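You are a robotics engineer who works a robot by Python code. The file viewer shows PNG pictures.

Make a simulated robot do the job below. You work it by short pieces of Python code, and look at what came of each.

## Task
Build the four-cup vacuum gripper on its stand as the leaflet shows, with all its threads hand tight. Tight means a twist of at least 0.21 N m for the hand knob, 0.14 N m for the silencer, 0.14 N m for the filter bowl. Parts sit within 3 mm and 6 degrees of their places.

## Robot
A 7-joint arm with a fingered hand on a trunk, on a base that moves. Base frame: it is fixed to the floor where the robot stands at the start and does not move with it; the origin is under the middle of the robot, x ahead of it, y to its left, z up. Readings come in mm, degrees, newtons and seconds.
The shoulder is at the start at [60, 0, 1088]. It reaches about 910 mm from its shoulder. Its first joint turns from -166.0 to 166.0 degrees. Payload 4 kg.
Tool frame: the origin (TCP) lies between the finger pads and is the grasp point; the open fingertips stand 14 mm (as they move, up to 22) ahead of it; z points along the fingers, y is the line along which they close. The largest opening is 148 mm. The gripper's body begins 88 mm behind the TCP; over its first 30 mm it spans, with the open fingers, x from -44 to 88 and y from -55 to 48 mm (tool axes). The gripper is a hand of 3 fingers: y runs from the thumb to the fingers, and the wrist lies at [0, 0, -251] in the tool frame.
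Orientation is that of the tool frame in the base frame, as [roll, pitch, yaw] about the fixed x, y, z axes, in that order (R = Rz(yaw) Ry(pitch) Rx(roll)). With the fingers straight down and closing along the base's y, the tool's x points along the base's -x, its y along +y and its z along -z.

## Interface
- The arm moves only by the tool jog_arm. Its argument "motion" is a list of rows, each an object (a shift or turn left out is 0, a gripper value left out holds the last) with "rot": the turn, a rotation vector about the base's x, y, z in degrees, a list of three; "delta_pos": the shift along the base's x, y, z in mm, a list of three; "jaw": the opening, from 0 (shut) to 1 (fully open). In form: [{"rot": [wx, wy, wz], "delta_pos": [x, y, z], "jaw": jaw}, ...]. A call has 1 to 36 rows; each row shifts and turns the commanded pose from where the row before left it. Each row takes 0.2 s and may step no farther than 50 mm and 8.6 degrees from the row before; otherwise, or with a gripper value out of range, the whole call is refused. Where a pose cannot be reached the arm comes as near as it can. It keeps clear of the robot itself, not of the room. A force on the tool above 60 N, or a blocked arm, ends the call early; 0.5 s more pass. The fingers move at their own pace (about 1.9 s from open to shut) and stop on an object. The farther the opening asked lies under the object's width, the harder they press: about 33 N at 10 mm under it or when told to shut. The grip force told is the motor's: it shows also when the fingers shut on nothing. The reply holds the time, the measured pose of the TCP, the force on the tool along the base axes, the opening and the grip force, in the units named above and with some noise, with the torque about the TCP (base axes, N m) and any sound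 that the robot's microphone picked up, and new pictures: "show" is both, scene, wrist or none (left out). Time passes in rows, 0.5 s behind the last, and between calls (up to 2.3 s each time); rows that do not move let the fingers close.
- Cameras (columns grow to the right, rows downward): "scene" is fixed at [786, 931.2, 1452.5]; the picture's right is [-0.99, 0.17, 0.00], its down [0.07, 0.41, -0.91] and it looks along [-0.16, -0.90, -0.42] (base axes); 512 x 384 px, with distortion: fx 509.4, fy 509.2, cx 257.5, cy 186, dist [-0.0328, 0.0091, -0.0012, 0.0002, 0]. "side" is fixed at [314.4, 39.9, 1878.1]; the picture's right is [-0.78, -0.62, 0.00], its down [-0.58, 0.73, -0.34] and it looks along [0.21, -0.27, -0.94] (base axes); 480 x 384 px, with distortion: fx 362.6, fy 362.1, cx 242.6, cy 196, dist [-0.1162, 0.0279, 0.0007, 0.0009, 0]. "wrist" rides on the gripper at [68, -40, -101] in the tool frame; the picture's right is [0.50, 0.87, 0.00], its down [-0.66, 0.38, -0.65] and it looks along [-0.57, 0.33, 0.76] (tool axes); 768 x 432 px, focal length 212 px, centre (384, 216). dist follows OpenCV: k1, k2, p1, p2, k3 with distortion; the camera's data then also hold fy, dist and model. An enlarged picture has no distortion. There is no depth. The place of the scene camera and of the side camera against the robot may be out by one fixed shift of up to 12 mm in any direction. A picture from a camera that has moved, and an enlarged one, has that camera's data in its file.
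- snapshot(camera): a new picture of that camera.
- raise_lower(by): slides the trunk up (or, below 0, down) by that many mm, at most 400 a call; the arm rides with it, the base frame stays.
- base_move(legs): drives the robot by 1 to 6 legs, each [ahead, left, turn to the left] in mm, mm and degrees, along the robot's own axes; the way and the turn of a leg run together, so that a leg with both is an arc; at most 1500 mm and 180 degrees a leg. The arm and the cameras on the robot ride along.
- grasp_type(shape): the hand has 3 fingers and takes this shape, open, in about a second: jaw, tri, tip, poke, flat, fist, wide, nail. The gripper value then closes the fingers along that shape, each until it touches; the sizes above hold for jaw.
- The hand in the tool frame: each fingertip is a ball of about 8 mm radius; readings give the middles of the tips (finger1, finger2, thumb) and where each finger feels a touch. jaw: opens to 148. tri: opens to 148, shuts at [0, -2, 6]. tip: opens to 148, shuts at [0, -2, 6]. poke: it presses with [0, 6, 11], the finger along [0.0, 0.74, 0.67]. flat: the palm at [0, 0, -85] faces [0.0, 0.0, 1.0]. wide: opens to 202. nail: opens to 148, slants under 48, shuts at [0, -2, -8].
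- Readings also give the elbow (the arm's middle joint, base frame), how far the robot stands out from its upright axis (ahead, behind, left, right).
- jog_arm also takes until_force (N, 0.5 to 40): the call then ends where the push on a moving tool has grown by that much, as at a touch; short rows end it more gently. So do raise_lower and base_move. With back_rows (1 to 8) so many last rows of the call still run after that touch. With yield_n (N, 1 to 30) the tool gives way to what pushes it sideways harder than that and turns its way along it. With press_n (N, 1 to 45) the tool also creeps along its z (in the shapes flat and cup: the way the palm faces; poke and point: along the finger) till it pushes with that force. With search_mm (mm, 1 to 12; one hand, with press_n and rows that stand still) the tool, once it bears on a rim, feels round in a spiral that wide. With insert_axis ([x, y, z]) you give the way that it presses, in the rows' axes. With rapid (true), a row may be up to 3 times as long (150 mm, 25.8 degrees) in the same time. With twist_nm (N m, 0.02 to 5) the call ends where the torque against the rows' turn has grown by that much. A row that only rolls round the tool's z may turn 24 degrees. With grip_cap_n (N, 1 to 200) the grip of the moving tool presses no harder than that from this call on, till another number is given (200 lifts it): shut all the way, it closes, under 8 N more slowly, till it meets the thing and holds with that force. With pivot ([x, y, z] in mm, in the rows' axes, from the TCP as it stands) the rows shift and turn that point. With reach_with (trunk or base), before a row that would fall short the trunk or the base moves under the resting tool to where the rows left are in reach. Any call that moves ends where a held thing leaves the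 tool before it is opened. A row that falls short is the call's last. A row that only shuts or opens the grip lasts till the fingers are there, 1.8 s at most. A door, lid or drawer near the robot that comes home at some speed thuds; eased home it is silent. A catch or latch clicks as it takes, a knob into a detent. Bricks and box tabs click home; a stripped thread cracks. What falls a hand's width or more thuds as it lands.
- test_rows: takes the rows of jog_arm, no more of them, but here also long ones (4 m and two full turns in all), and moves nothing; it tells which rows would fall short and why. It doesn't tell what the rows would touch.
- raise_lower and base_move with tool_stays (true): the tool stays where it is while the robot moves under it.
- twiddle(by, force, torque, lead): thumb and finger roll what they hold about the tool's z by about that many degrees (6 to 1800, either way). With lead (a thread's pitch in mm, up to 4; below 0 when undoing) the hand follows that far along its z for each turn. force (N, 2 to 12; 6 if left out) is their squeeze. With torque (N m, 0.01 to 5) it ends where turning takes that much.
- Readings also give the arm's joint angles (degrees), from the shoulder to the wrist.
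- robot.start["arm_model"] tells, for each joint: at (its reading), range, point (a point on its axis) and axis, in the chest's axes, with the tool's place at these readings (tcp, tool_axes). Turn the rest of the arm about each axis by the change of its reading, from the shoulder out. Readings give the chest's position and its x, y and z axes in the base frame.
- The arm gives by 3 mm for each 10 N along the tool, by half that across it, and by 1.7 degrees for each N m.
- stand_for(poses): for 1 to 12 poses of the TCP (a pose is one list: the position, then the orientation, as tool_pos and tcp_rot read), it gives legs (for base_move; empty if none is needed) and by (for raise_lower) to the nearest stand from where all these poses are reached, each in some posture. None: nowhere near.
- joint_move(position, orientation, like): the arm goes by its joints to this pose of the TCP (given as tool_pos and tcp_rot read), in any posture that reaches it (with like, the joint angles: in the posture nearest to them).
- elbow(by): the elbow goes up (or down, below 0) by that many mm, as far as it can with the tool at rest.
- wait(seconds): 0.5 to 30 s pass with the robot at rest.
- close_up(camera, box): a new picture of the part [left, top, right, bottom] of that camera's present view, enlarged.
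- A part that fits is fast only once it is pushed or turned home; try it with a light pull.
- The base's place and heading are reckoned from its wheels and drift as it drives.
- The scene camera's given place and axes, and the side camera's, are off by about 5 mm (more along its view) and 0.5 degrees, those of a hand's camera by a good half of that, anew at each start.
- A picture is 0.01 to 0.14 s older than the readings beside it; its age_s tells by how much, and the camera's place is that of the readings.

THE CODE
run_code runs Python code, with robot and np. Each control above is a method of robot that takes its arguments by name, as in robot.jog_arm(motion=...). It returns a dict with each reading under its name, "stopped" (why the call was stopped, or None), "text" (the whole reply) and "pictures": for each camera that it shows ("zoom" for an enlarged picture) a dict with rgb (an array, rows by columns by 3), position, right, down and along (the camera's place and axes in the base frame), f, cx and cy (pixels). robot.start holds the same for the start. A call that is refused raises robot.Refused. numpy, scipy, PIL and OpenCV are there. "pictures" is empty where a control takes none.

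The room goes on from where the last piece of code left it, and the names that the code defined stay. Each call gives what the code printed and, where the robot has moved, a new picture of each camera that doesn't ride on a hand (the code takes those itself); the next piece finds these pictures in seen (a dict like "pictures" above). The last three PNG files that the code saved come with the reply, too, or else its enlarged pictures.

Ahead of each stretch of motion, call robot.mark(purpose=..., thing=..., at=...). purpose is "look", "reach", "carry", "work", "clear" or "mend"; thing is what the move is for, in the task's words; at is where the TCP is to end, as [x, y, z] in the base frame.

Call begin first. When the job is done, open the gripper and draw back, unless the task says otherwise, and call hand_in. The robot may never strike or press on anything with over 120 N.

Request:
begin()

```text
The code runs in /workdir/runs/start0.
time_s: 0.0
tool_pos: [173.4, -275.0, 1190.7]
tcp_rot: [180.0, 0.0, 180.0]
ft_force: [0.0, -0.3, 0.5]
wrist_torque: [-0.01, -0.02, 0.0]
width: 147.8
grasp_force: 0.0
shape: jaw
fingertips: [[71.2, 40.4, 5.3], [-71.2, 40.8, 6.6], [-0.2, -82.0, 6.6]]
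joint angles: [-31.1, -42.5, -55.0, 104.5, -34.3, 101.0, -112.7]
elbow: [-103.5, -136.7, 1351.5]
trunk travel left (down, up): [-523.0, 67.0]
robot x, y, heading: [1.0, 2.0, 0.1]
stands out: [261.0, 285.0, 307.0, 365.0]
chest position: [-0.4, 0.3, 1087.5]
chest axes: [[1.0, 0.0, 0.0001], [0.0, 1.0, 0.0], [-0.0001, 0.0, 1.0]]
at 0 s; pictures: scene, side
```

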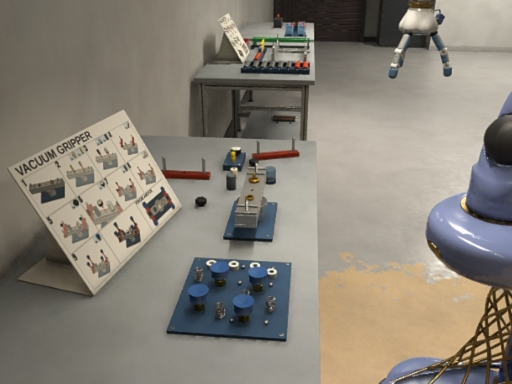

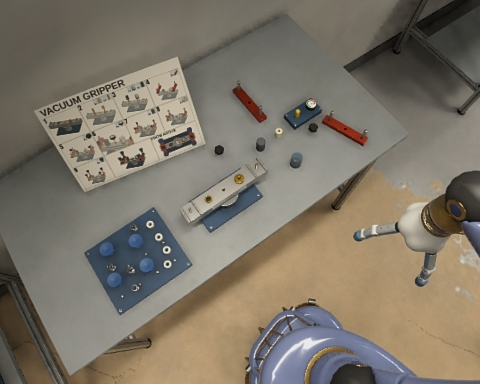

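```python
import numpy as np, cv2
from PIL import Image
print(robot.start.keys())
print(robot.start['arm_model'])
for k,v in robot.start['pictures'].items():
    print(k,{a:b for a,b in v.items() if a!='rgb'})
r=robot.close_up(camera='side',box=[30,50,210,194])
print(r['text'])
z=r['pictures']['zoom']; print(z['rgb'].shape,{a:b for a,b in z.items() if a!='rgb'})
Image.fromarray(z['rgb']).save('a.png')
r=robot.close_up(camera='scene',box=[0,100,200,300])
z=r['pictures']['zoom']; print(z['rgb'].shape)
Image.fromarray(z['rgb']).save('b.png')
```

```text
dict_keys(['stopped', 'text', 'time_s', 'tool_pos', 'tcp_rot', 'ft_force', 'wrist_torque', 'width', 'grasp_force', 'shape', 'fingertips', 'joint angles', 'elbow', 'trunk travel left (down, up)', 'robot x, y, heading', 'stands out', 'chest position', 'chest axes', 'pictures', 'arm_model'])
{'at': [-31.14, -42.5, -54.95, 104.51, -34.29, 101.0, -112.69], 'range': [[-164.0, 164.0], [-84.0, 118.0], [-147.0, 147.0], [2.0, 147.0], [-164.0, 164.0], [-115.0, 115.0], [-172.0, 172.0]], 'point': [[60.1, 0.0, -161.7], [60.1, 0.0, 0.2], [1.7, -35.3, 74.7], [-105.8, -135.2, 262.6], [-25.4, -191.1, 311.9], [173.8, -274.4, 353.9], [173.8, -274.4, 283.9]], 'axis': [[-0.0001, 0.0, -1.0], [-0.5171, 0.8559, 0.0], [-0.5781, -0.3493, 0.7374], [0.2197, 0.8037, 0.553], [0.9056, -0.3789, 0.1908], [0.386, 0.9225, -0.0001], [0.0, 0.0, -1.0]], 'slides': [False, False, False, False, False, False, False], 'tcp': [173.8, -274.4, 103.2], 'tool_axes': [[-1.0, 0.0002, 0.0], [0.0002, 1.0, 0.0], [0.0, 0.0, -1.0]]}
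scene {'position': array([ 786. ,  931.2, 1452.5]), 'right': array([-0.9852,  0.1715,  0.    ]), 'down': array([ 0.0716,  0.4111, -0.9088]), 'along': array([-0.1559, -0.8953, -0.4173]), 'f': 509.4, 'cx': 257.5, 'cy': 186.0, 'fy': 509.2, 'dist': array([-0.0328,  0.0091, -0.0012,  0.0002,  0.    ]), 'model': 'radial', 'age_s': 0.076}
wrist {'position': array([ 106.1, -314.1, 1293.5]), 'right': array([-5.011e-01,  8.654e-01,  7.000e-04]), 'down': array([0.6557, 0.3791, 0.653 ]), 'along': array([ 0.5648,  0.3277, -0.7574]), 'f': 212.1, 'cx': 384.0, 'cy': 216.0, 'age_s': 0.02}
side {'position': array([ 314.4,   39.9, 1878.1]), 'right': array([-0.7822, -0.623 ,  0.    ]), 'down': array([-0.5849,  0.7344, -0.3443]), 'along': array([ 0.2145, -0.2693, -0.9389]), 'f': 362.6, 'cx': 242.6, 'cy': 196.0, 'fy': 362.1, 'dist': array([-0.1162,  0.0279,  0.0007,  0.0009,  0.    ]), 'model': 'radial', 'age_s': 0.051}
2.48 times; it has an f, cx and cy of its own
(384, 480, 3) {'position': array([ 314.4,   39.9, 1878.1]), 'right': array([-0.7822, -0.623 ,  0.    ]), 'down': array([-0.5849,  0.7344, -0.3443]), 'along': array([ 0.2145, -0.2693, -0.9389]), 'f': 899.4, 'cx': 560.9, 'cy': 387.3, 'age_s': 0.051}
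(384, 512, 3)
at 0 s; pictures: a.png, b.png
```

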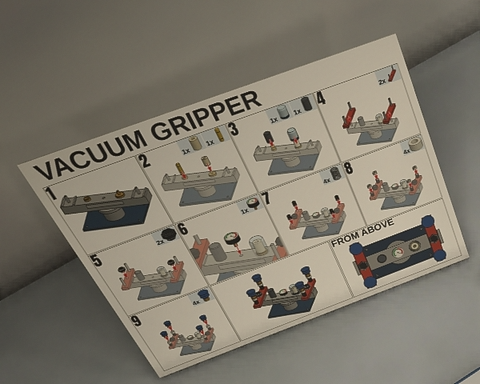

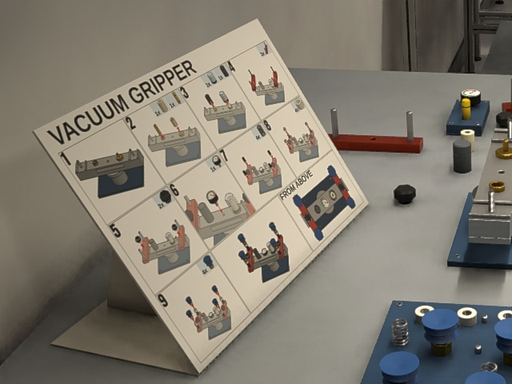

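```python
def zoom(cam,box,name=None,scale=2):
    r=robot.close_up(camera=cam,box=[float(b) for b in box])
    z=r['pictures']['zoom']
    if name:
        im=Image.fromarray(z['rgb']); im=im.resize((im.width*scale,im.height*scale),Image.BICUBIC); im.save(name)
    return z
def proj(c,P):
    P=np.atleast_2d(np.array(P,float))-c['position']
    x=P@c['right'];y=P@c['down'];zz=P@c['along']
    x=x/zz;y=y/zz
    if 'dist' in c:
        k1,k2,p1,p2,k3=c['dist'];r2=x*x+y*y;f=1+k1*r2+k2*r2*r2+k3*r2**3
        x,y=x*f+2*p1*x*y+p2*(r2+2*x*x),y*f+p1*(r2+2*y*y)+2*p2*x*y
    return np.squeeze(np.stack([c['f']*x+c['cx'],c.get('fy',c['f'])*y+c['cy']],1))
def ray(c,uv):
    x=(uv[0]-c['cx'])/c['f'];y=(uv[1]-c['cy'])/c.get('fy',c['f'])
    if 'dist' in c:
        p=cv2.undistortPoints(np.array([[[x,y]]],float),np.eye(3),np.array(c['dist'],float))[0,0];x,y=p
    d=x*c['right']+y*c['down']+c['along'];return d/np.linalg.norm(d)
def onz(c,uv,z):
    d=ray(c,uv);return c['position']+d*(z-c['position'][2])/d[2]
def tri(*obs):
    A=np.zeros((3,3));b=np.zeros(3)
    for c,uv in obs:
        d=ray(c,uv);M=np.eye(3)-np.outer(d,d);A+=M;b+=M@c['position']
    P=np.linalg.solve(A,b)
    res=[np.linalg.norm(np.cross(P-c['position'],ray(c,uv))) for c,uv in obs]
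    return P,res
np.set_printoptions(precision=1,suppress=True)
z1=zoom('side',[40,90,120,154],'a.png')
z2=zoom('side',[105,65,185,129],'b.png')
z3=zoom('side',[60,125,140,189],'c.png')
```

```text
at 0 s; pictures: a.png, b.png, c.png
```

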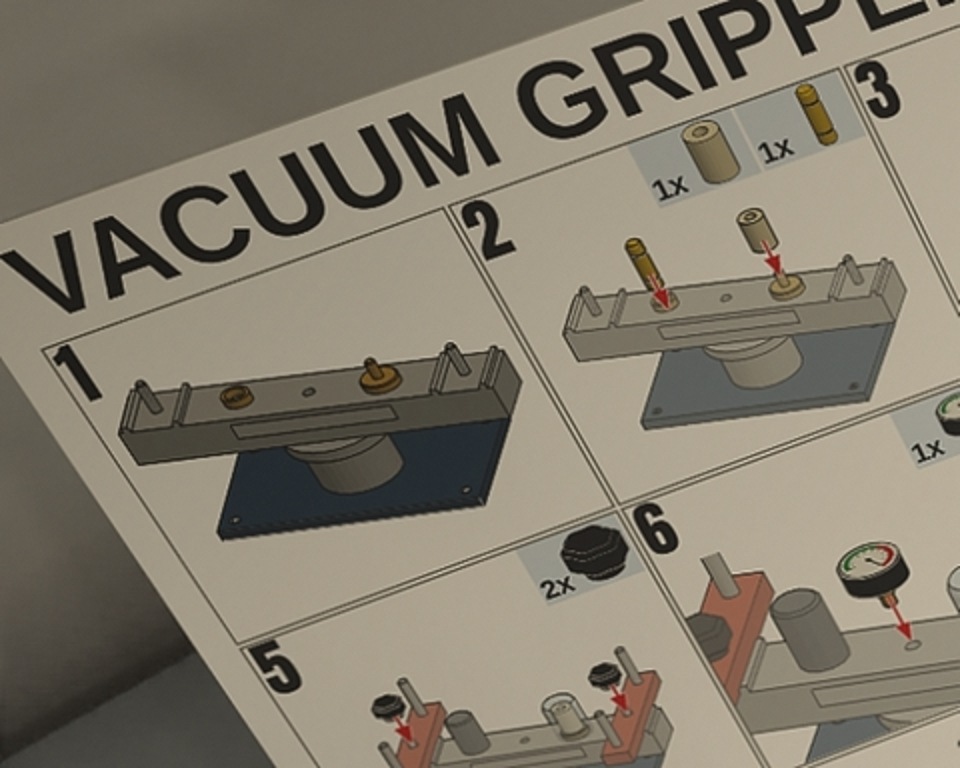

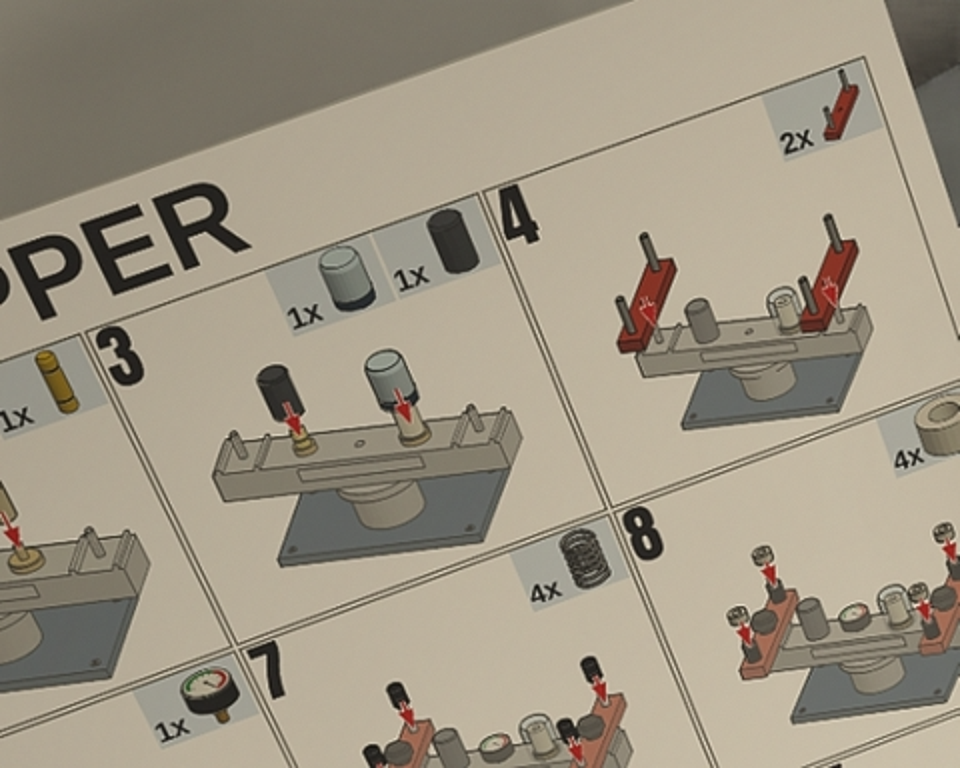

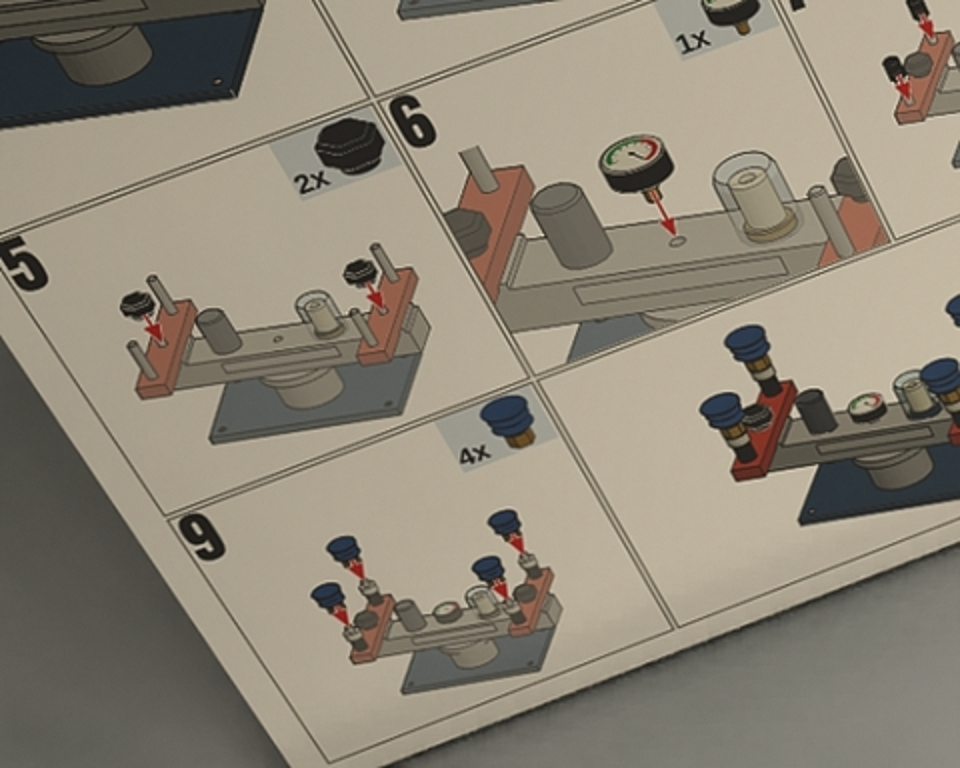

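```python
z1=zoom('side',[130,100,210,164],'a.png')
z2=zoom('side',[260,85,340,149],'b.png')
z3=zoom('side',[180,155,270,227],'c.png')
```

```text
at 0 s; pictures: a.png, b.png, c.png
```

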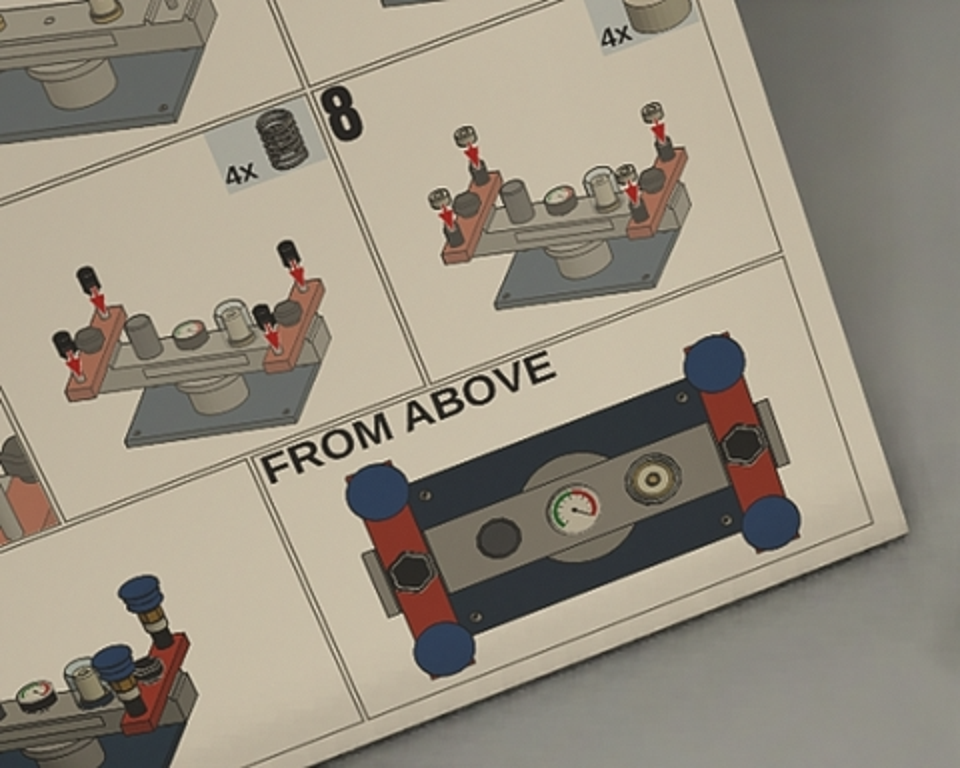

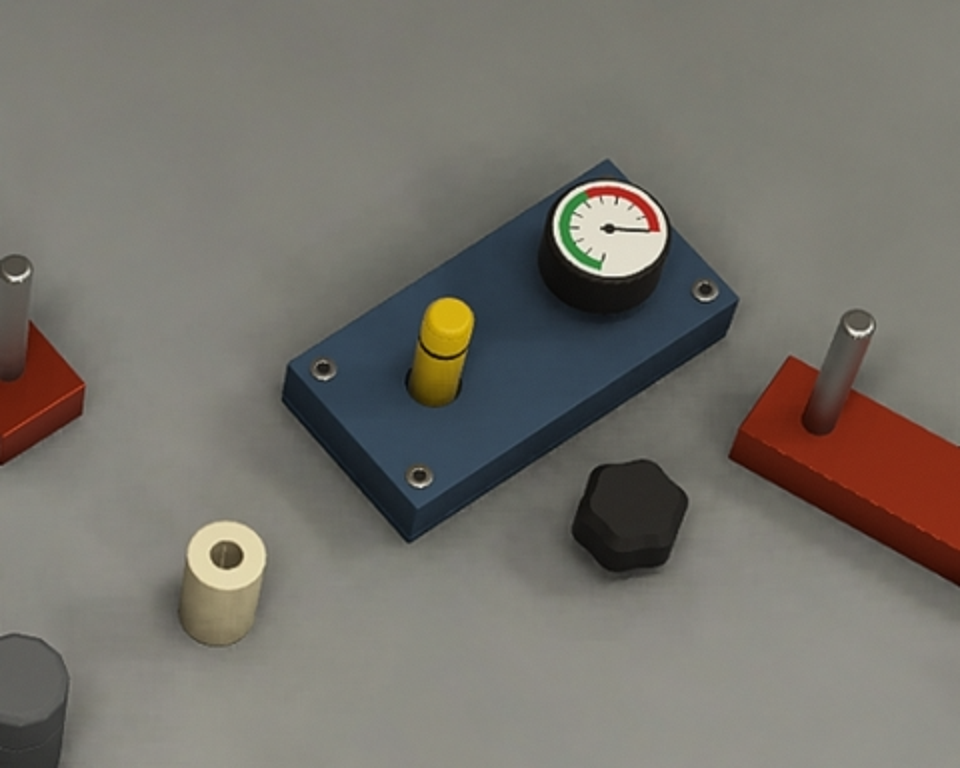

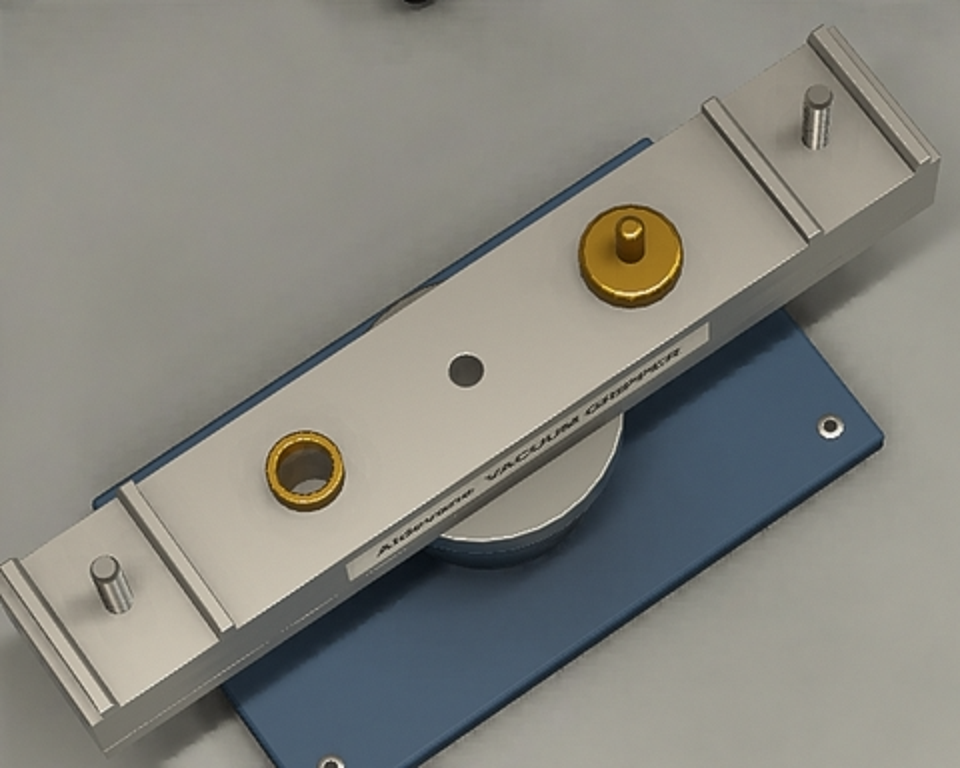

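```python
z1=zoom('side',[75,205,205,309],'a.png')
z2=zoom('scene',[155,245,300,354],'b.png')
z3=zoom('scene',[205,130,305,205],'c.png')
```

```text
at 0 s; pictures: a.png, b.png, c.png
```

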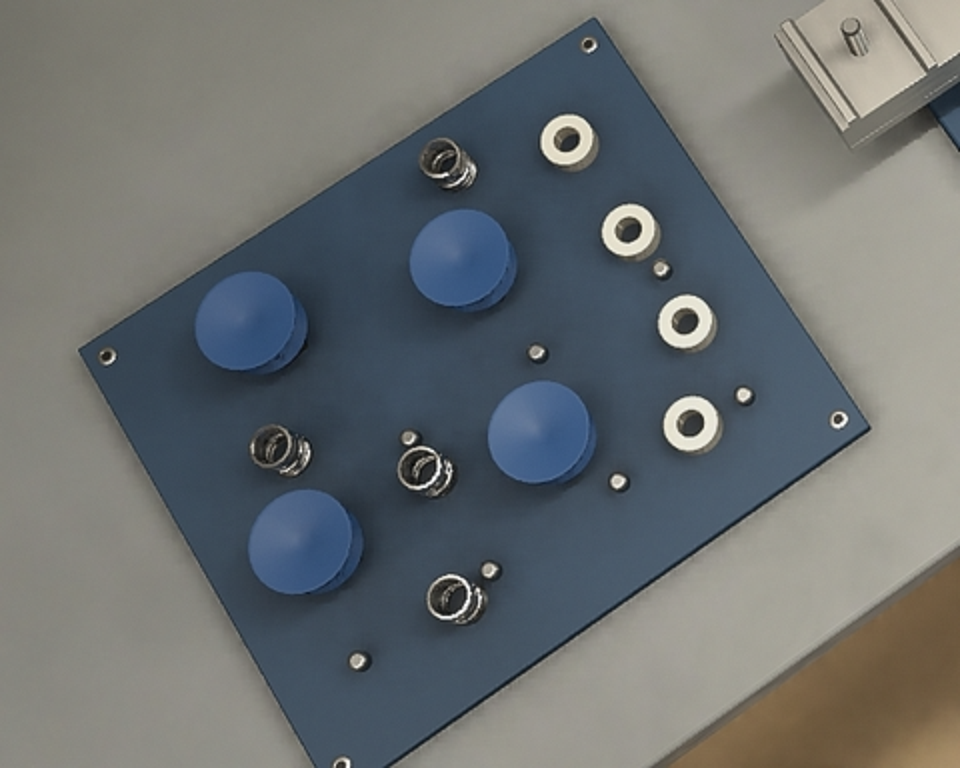

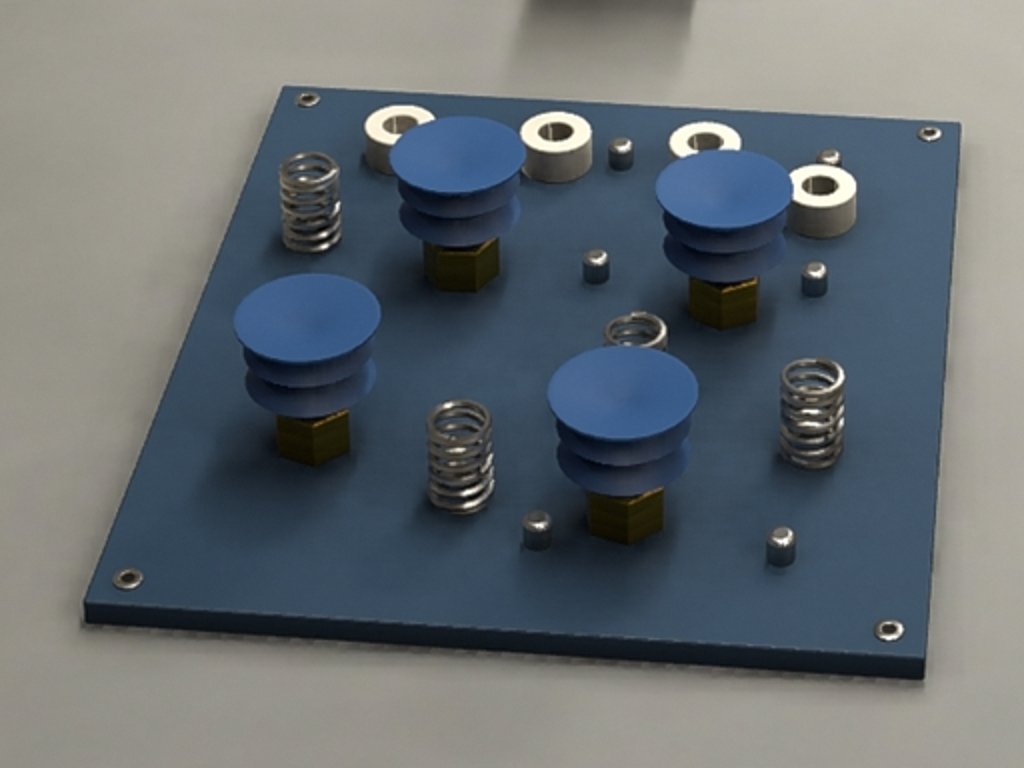

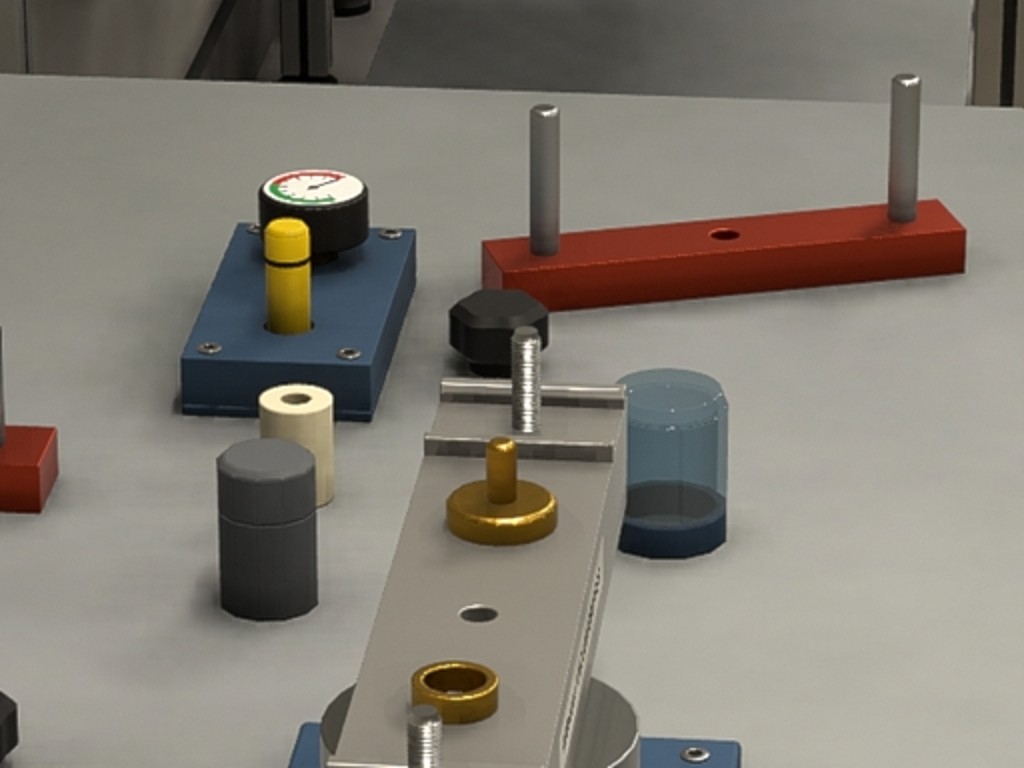

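```python
z1=zoom('scene',[145,145,230,209],'a.png')
z2=zoom('scene',[205,180,290,244],'b.png')
r=robot.snapshot(camera='wrist'); Image.fromarray(r['pictures']['wrist']['rgb']).resize((1536,864),Image.BICUBIC).save('c.png')
```

```text
at 0 s; pictures: a.png, b.png, c.png
```

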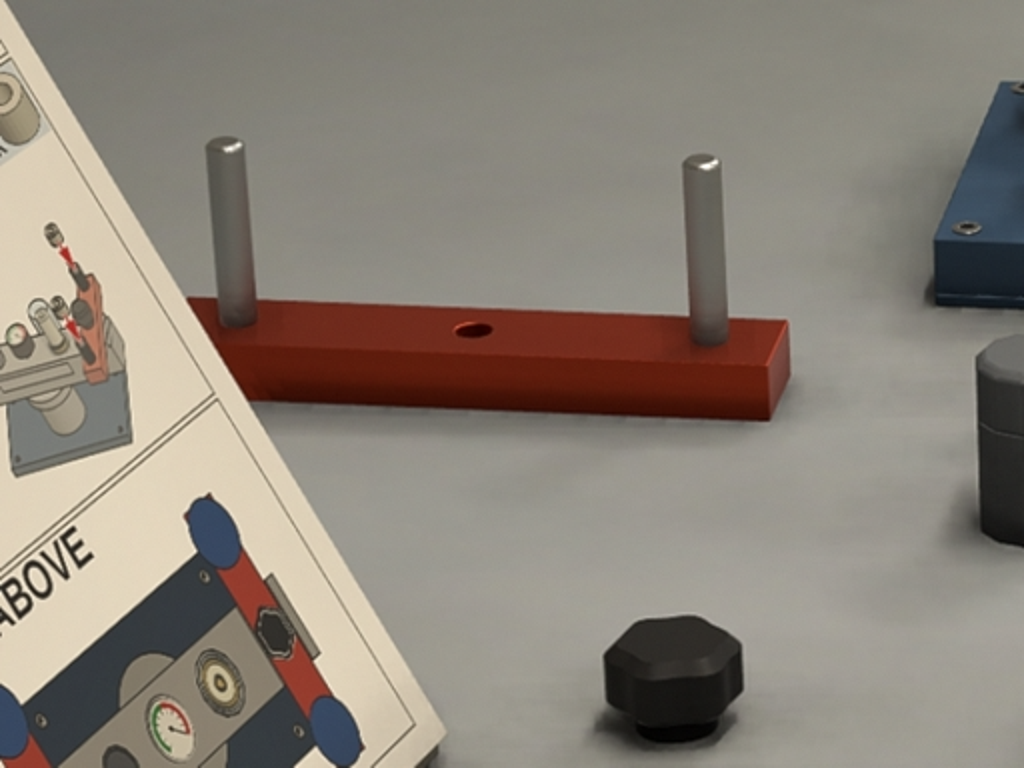

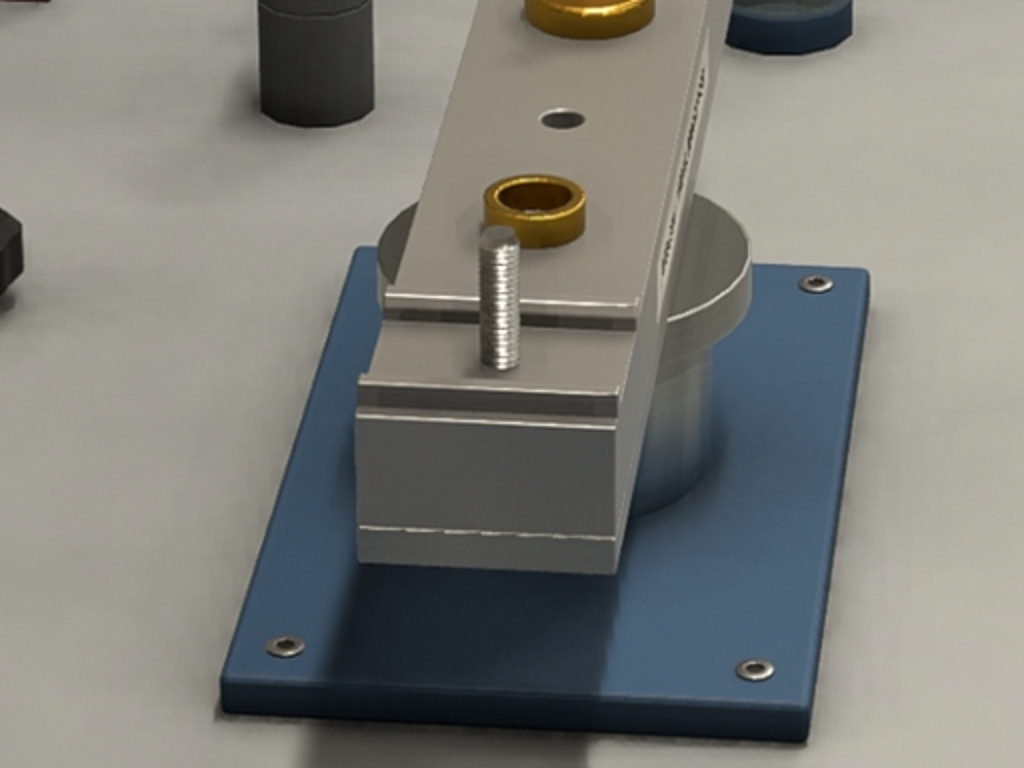

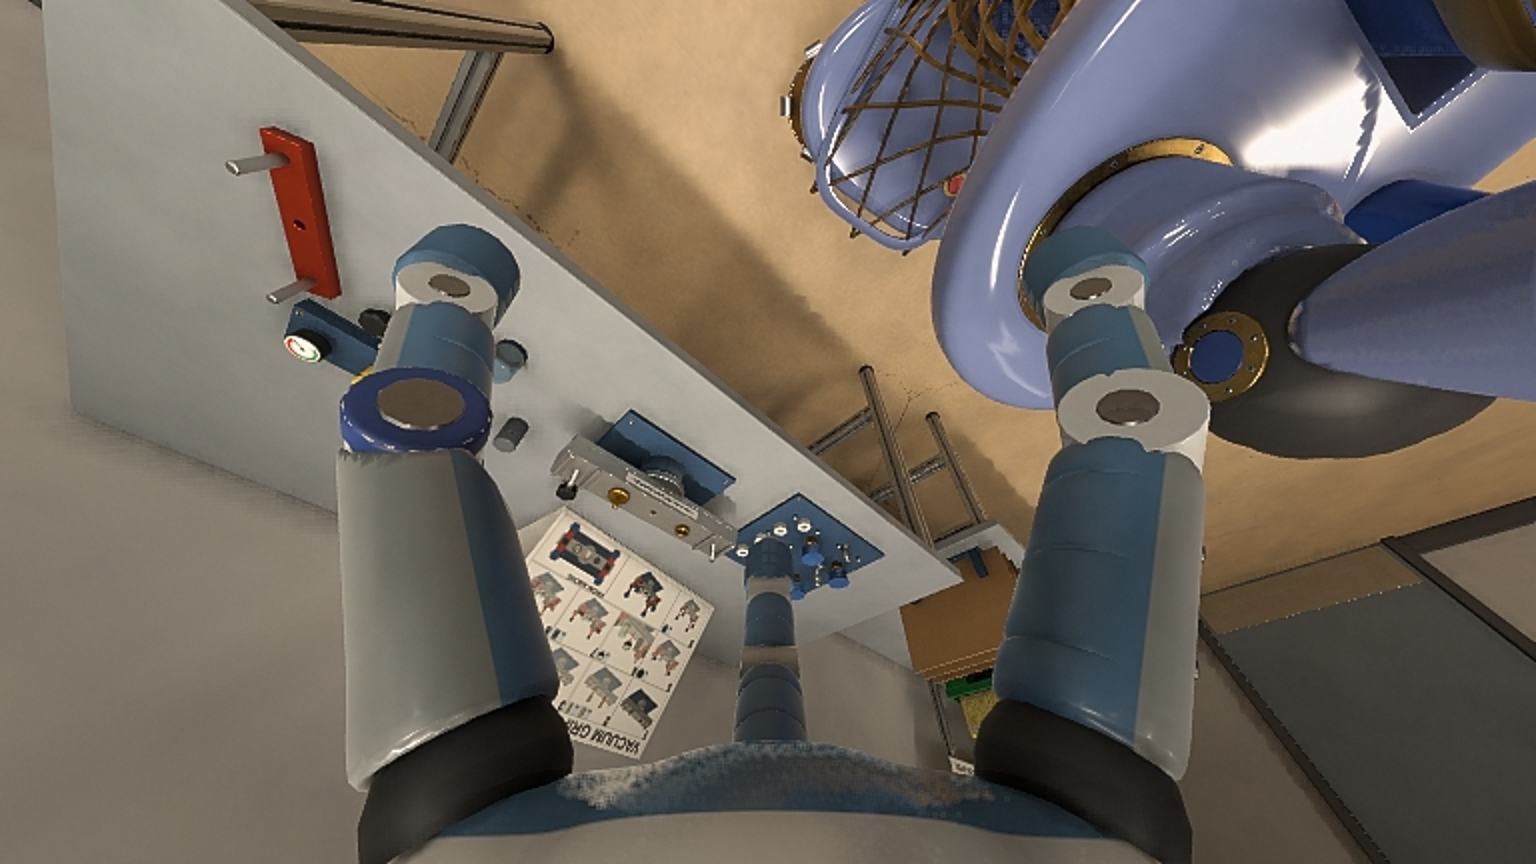

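```python
z1=zoom('side',[205,75,285,139],'a.png')
z2=zoom('side',[300,100,380,164],'b.png')
z3=zoom('side',[210,115,310,195],'c.png')
```

```text
at 0 s; pictures: a.png, b.png, c.png
```

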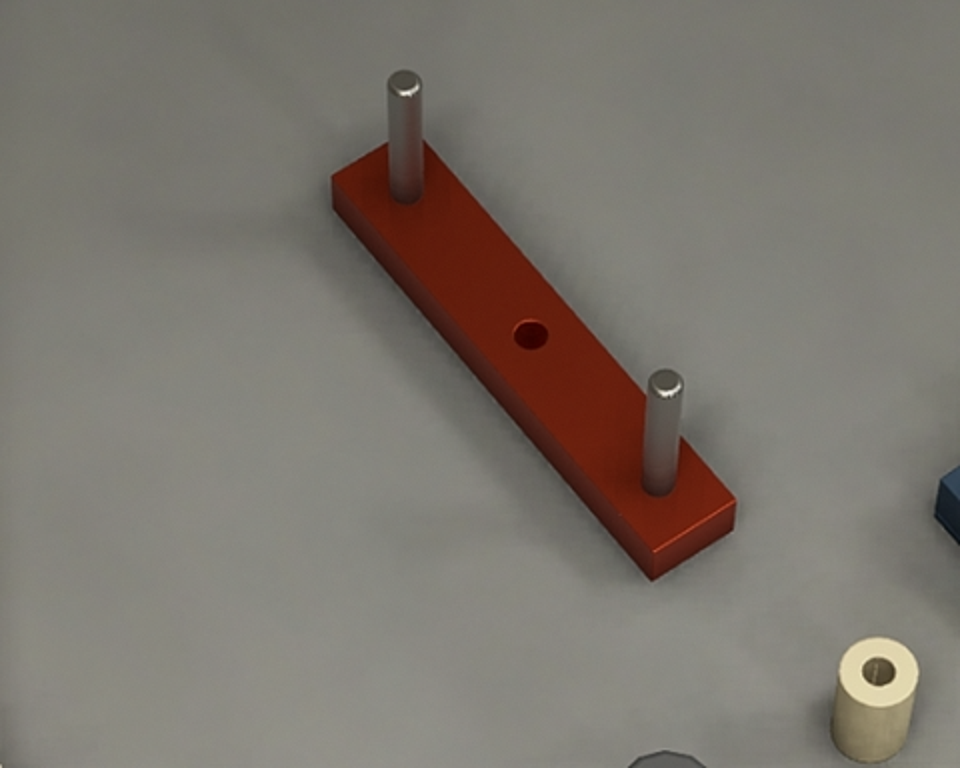

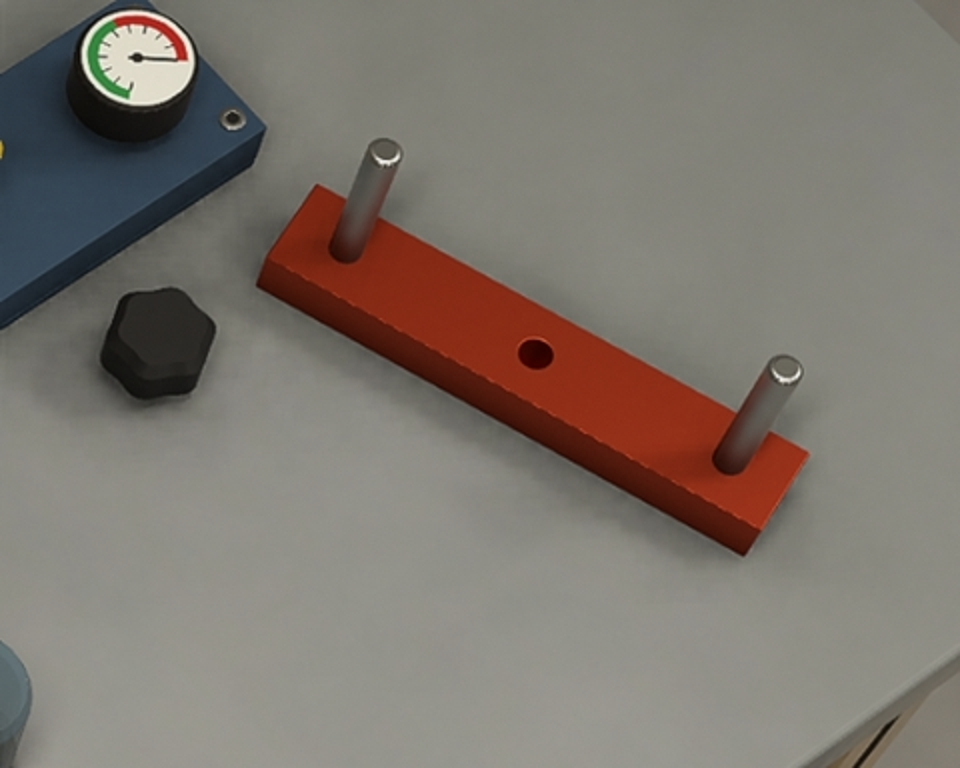

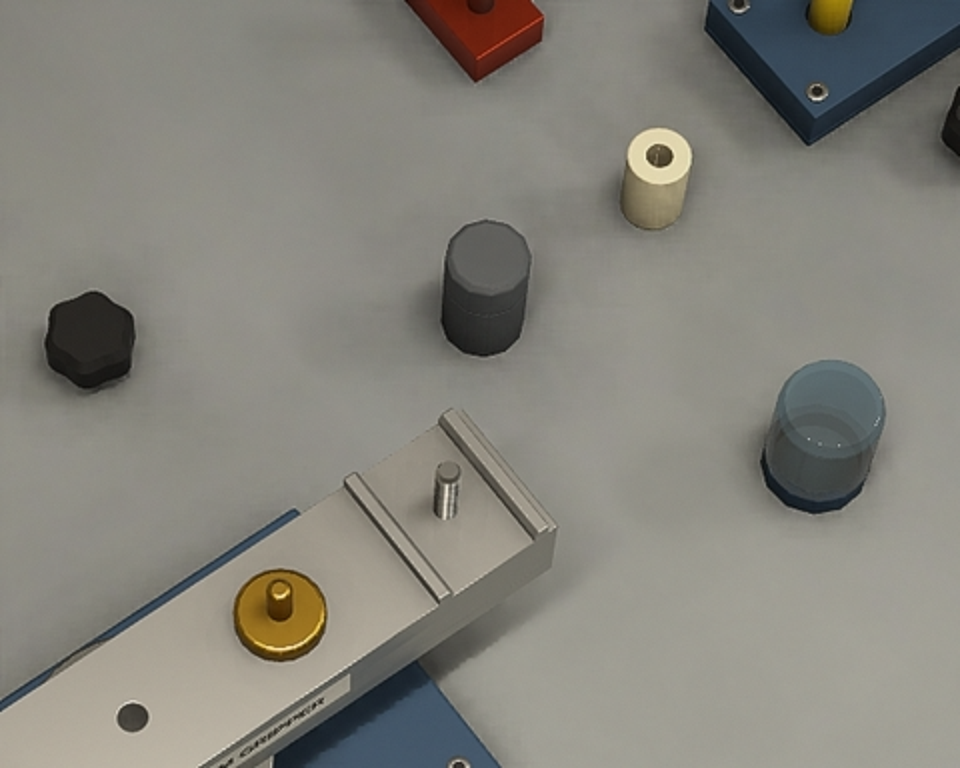

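```python
V={}
def zv(key,cam,box,name=None,scale=2):
    z=zoom(cam,box,name,scale); z=dict(z)
    z['f']*=scale; z['cx']*=scale; z['cy']*=scale; z['cam']=cam; z['scale']=scale
    V[key]=z; return z
zv('d_blk','side',[260,85,340,149]); zv('d_man','side',[180,155,270,227]); zv('d_tray','side',[75,205,205,309])
zv('c_tray','scene',[155,245,300,354]); zv('c_far','scene',[205,130,305,205]); zv('c_bar','scene',[145,145,230,209]); zv('c_man','scene',[205,180,290,244])
zv('d_bar1','side',[205,75,285,139]); zv('d_bar2','side',[300,100,380,164]); zv('d_mid','side',[210,115,310,195])
OBS={
'studL':[('d_man',105,567),('c_man',498,237)],
'studR':[('d_man',818,97),('c_far',526,333)],
'port':[('d_man',305,466),('c_man',535,193)],
'ghole':[('d_man',466,370),('c_man',561,118)],
'spig':[('d_man',630,228),('c_far',502,443)],
'st_scr1':[('d_man',830,426),('c_man',815,283)],
'st_scr2':[('d_man',331,766),('c_man',755,668)],
'cart':[('d_blk',449,317),('c_far',288,226)],
'gauge':[('d_blk',609,228),('c_far',314,187)],
'elem':[('d_blk',227,554),('c_far',296,398)],
'blk_s1':[('d_blk',323,369),('c_far',209,347)],
'blk_s2':[('d_blk',419,476),('c_far',348,353)],
'blk_s3':[('d_blk',705,290),('c_far',391,233)],
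'sil':[('d_mid',488,257),('c_far',266,458)],
'bowl':[('d_mid',833,407),('c_far',671,391)],
'knobA':[('d_mid',91,327),('c_bar',673,640)],
'knobB':[('d_blk',637,500),('c_far',499,305)],
'b1p1':[('d_bar1',404,81),('c_bar',225,144)],
'b1p2':[('d_bar1',665,381),('c_bar',702,161)],
'b1h':[('d_bar1',531,334),('c_bar',473,329)],
'b2p1':[('d_bar2',385,151),('c_far',544,109)],
'b2p2':[('d_bar2',785,369),('c_far',905,78)],
'b2h':[('d_bar2',535,353),('c_far',724,234)],
'tr_s1':[('d_tray',589,44),('c_tray',307,99)],
'tr_s2':[('d_tray',839,419),('c_tray',930,133)],
'tr_s3':[('d_tray',107,356),('c_tray',127,578)],
'tr_s4':[('d_tray',341,765),('c_tray',889,629)],
'sp1':[('d_tray',567,139),('c_tray',400,124)],
'sp2':[('d_tray',628,229),('c_tray',555,131)],
'sp3':[('d_tray',685,320),('c_tray',705,142)],
'sp4':[('d_tray',690,423),('c_tray',821,185)],
'cup1':[('d_tray',459,257),('c_tray',458,154)],
'cup2':[('d_tray',539,432),('c_tray',724,189)],
'cup3':[('d_tray',245,320),('c_tray',308,318)],
'cup4':[('d_tray',299,541),('c_tray',623,393)],
'spr1':[('d_tray',440,159),('c_tray',309,169)],
'spr2':[('d_tray',420,468),('c_tray',636,330)],
'spr3':[('d_tray',272,446),('c_tray',459,420)],
'spr4':[('d_tray',450,597),('c_tray',812,377)],
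}
P0={}
for k,o in OBS.items():
    P,res=tri(*[(V[v],(u,w)) for v,u,w in o]); P0[k]=P
    print(k,P,np.array(res))
```

```text
studL [ 626.6 -114.2  930.3] [3.8 3.8]
studR [ 564.5 -336.2  930.2] [4.2 4.2]
port [ 610.1 -172.2  910.7] [4. 4.]
ghole [ 596.4 -222.4  903.1] [4.2 4.2]
spig [ 581.4 -275.6  925.3] [4. 4.]
st_scr1 [ 525.1 -297.6  820.9] [4.4 4.4]
st_scr2 [ 572.4 -127.2  821.7] [4. 4.]
cart [ 595.1 -601.   862.9] [4.6 4.6]
gauge [ 579.1 -659.9  853.4] [4.6 4.6]
elem [ 604.5 -512.2  841.4] [4.6 4.6]
blk_s1 [ 622.6 -584.9  829.9] [4.9 4.9]
blk_s2 [ 580.1 -573.3  829.7] [4.8 4.8]
blk_s3 [ 551.3 -676.3  829.3] [4.7 4.7]
sil [ 622.7 -437.6  854.8] [4.6 4.6]
bowl [ 498.9 -463.4  856.5] [4.4 4.4]
knobA [ 719.2 -342.8  831. ] [4.5 4.5]
knobB [ 526.6 -605.7  829.6] [4.7 4.7]
b1p1 [ 816.6 -564.8  874.3] [4.6 4.6]
b1p2 [ 696.4 -531.1  874.9] [4.4 4.4]
b1h [ 756.3 -548.   825. ] [5. 5.]
b2p1 [ 501.8 -663.3  874.5] [4.7 4.7]
b2p2 [ 377.5 -673.3  874.6] [4.9 4.9]
b2h [ 439.5 -668.2  824.9] [4.9 4.9]
tr_s1 [747.  -54.8 818.9] [4.3 4.3]
tr_s2 [552.9  -0.7 819.7] [3.8 3.8]
tr_s3 [809.6 170.1 819.6] [4.2 4.2]
tr_s4 [615.7 223.9 820.3] [3.3 3.3]
sp1 [720.  -17.  830.8] [4.1 4.1]
sp2 [672.6  -4.5 831.1] [4. 4.]
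sp3 [627.4   9.  830.9] [3.7 3.7]
sp4 [596.6  39.  831.6] [3.6 3.6]
cup1 [707.9  48.1 861.2] [3.8 3.8]
cup2 [633.5  78.9 861. ] [3.9 3.9]
cup3 [757.1 120.4 861. ] [3.6 3.6]
cup4 [676.8 168.1 861.4] [3.4 3.4]
spr1 [750.5  23.2 844.1] [4.2 4.2]
spr2 [665.7 119.7 845. ] [3.8 3.8]
spr3 [718.8 150.6 844.4] [3.9 3.9]
spr4 [621.  148.2 844.4] [3.8 3.8]
at 0 s; pictures: 026_zoom.png, 027_zoom.png, 028_zoom.png
```

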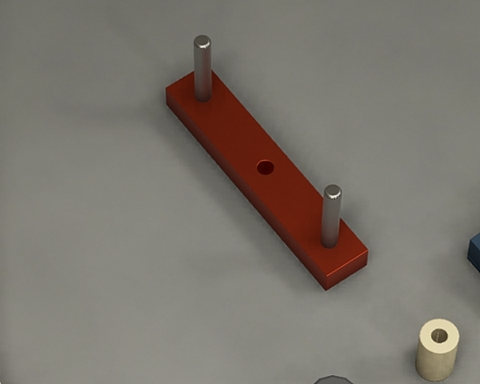

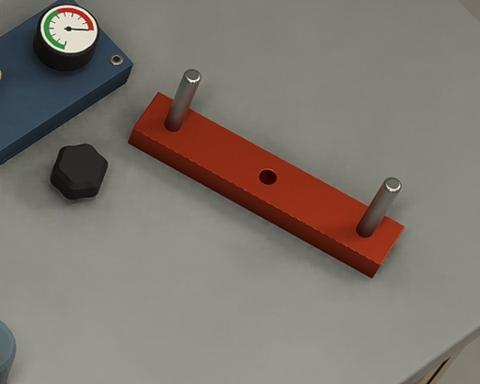

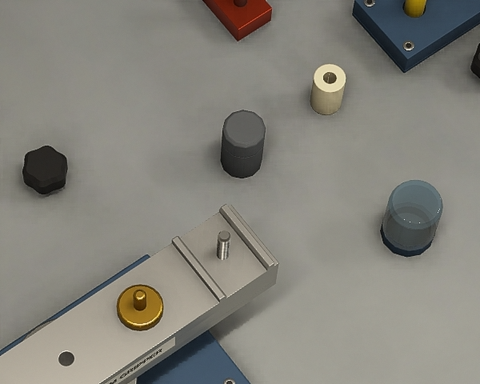

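```python
CS=robot.start['pictures']['side']; CC=robot.start['pictures']['scene']
for uv in [(70,374),(240,259),(408,135),(310,15)]:
    print(onz(CS,uv,810))
for uv in [(317,141),(320,380)]:
    print(onz(CC,uv,810))
zv('t1','side',[200,200,430,384],'a.png')
zv('t2','scene',[256,0,512,192],'b.png')
zv('t3','scene',[256,192,512,384],'c.png')
poses=[[756,-548,825,180,0,180],[439,-668,825,180,0,180],[579,-660,850,180,0,180],[757,120,850,180,0,180],[677,168,850,180,0,180],[505,-320,1000,180,0,180],[566,-97,1000,180,0,180]]
r=robot.stand_for(poses=poses); print(r['text'])
```

```text
[605.6 446.4 810. ]
[ 440.6 -106.2  810. ]
[ 253.  -796.3  810. ]
[  829.4 -1039.3   810. ]
[ 257.2 -806.9  810. ]
[576.2 330.1 810. ]
legs: [[300.0, -150.0, 0.0]]
by: 0.0
at 0 s; pictures: scene, side, a.png, b.png, c.png
```

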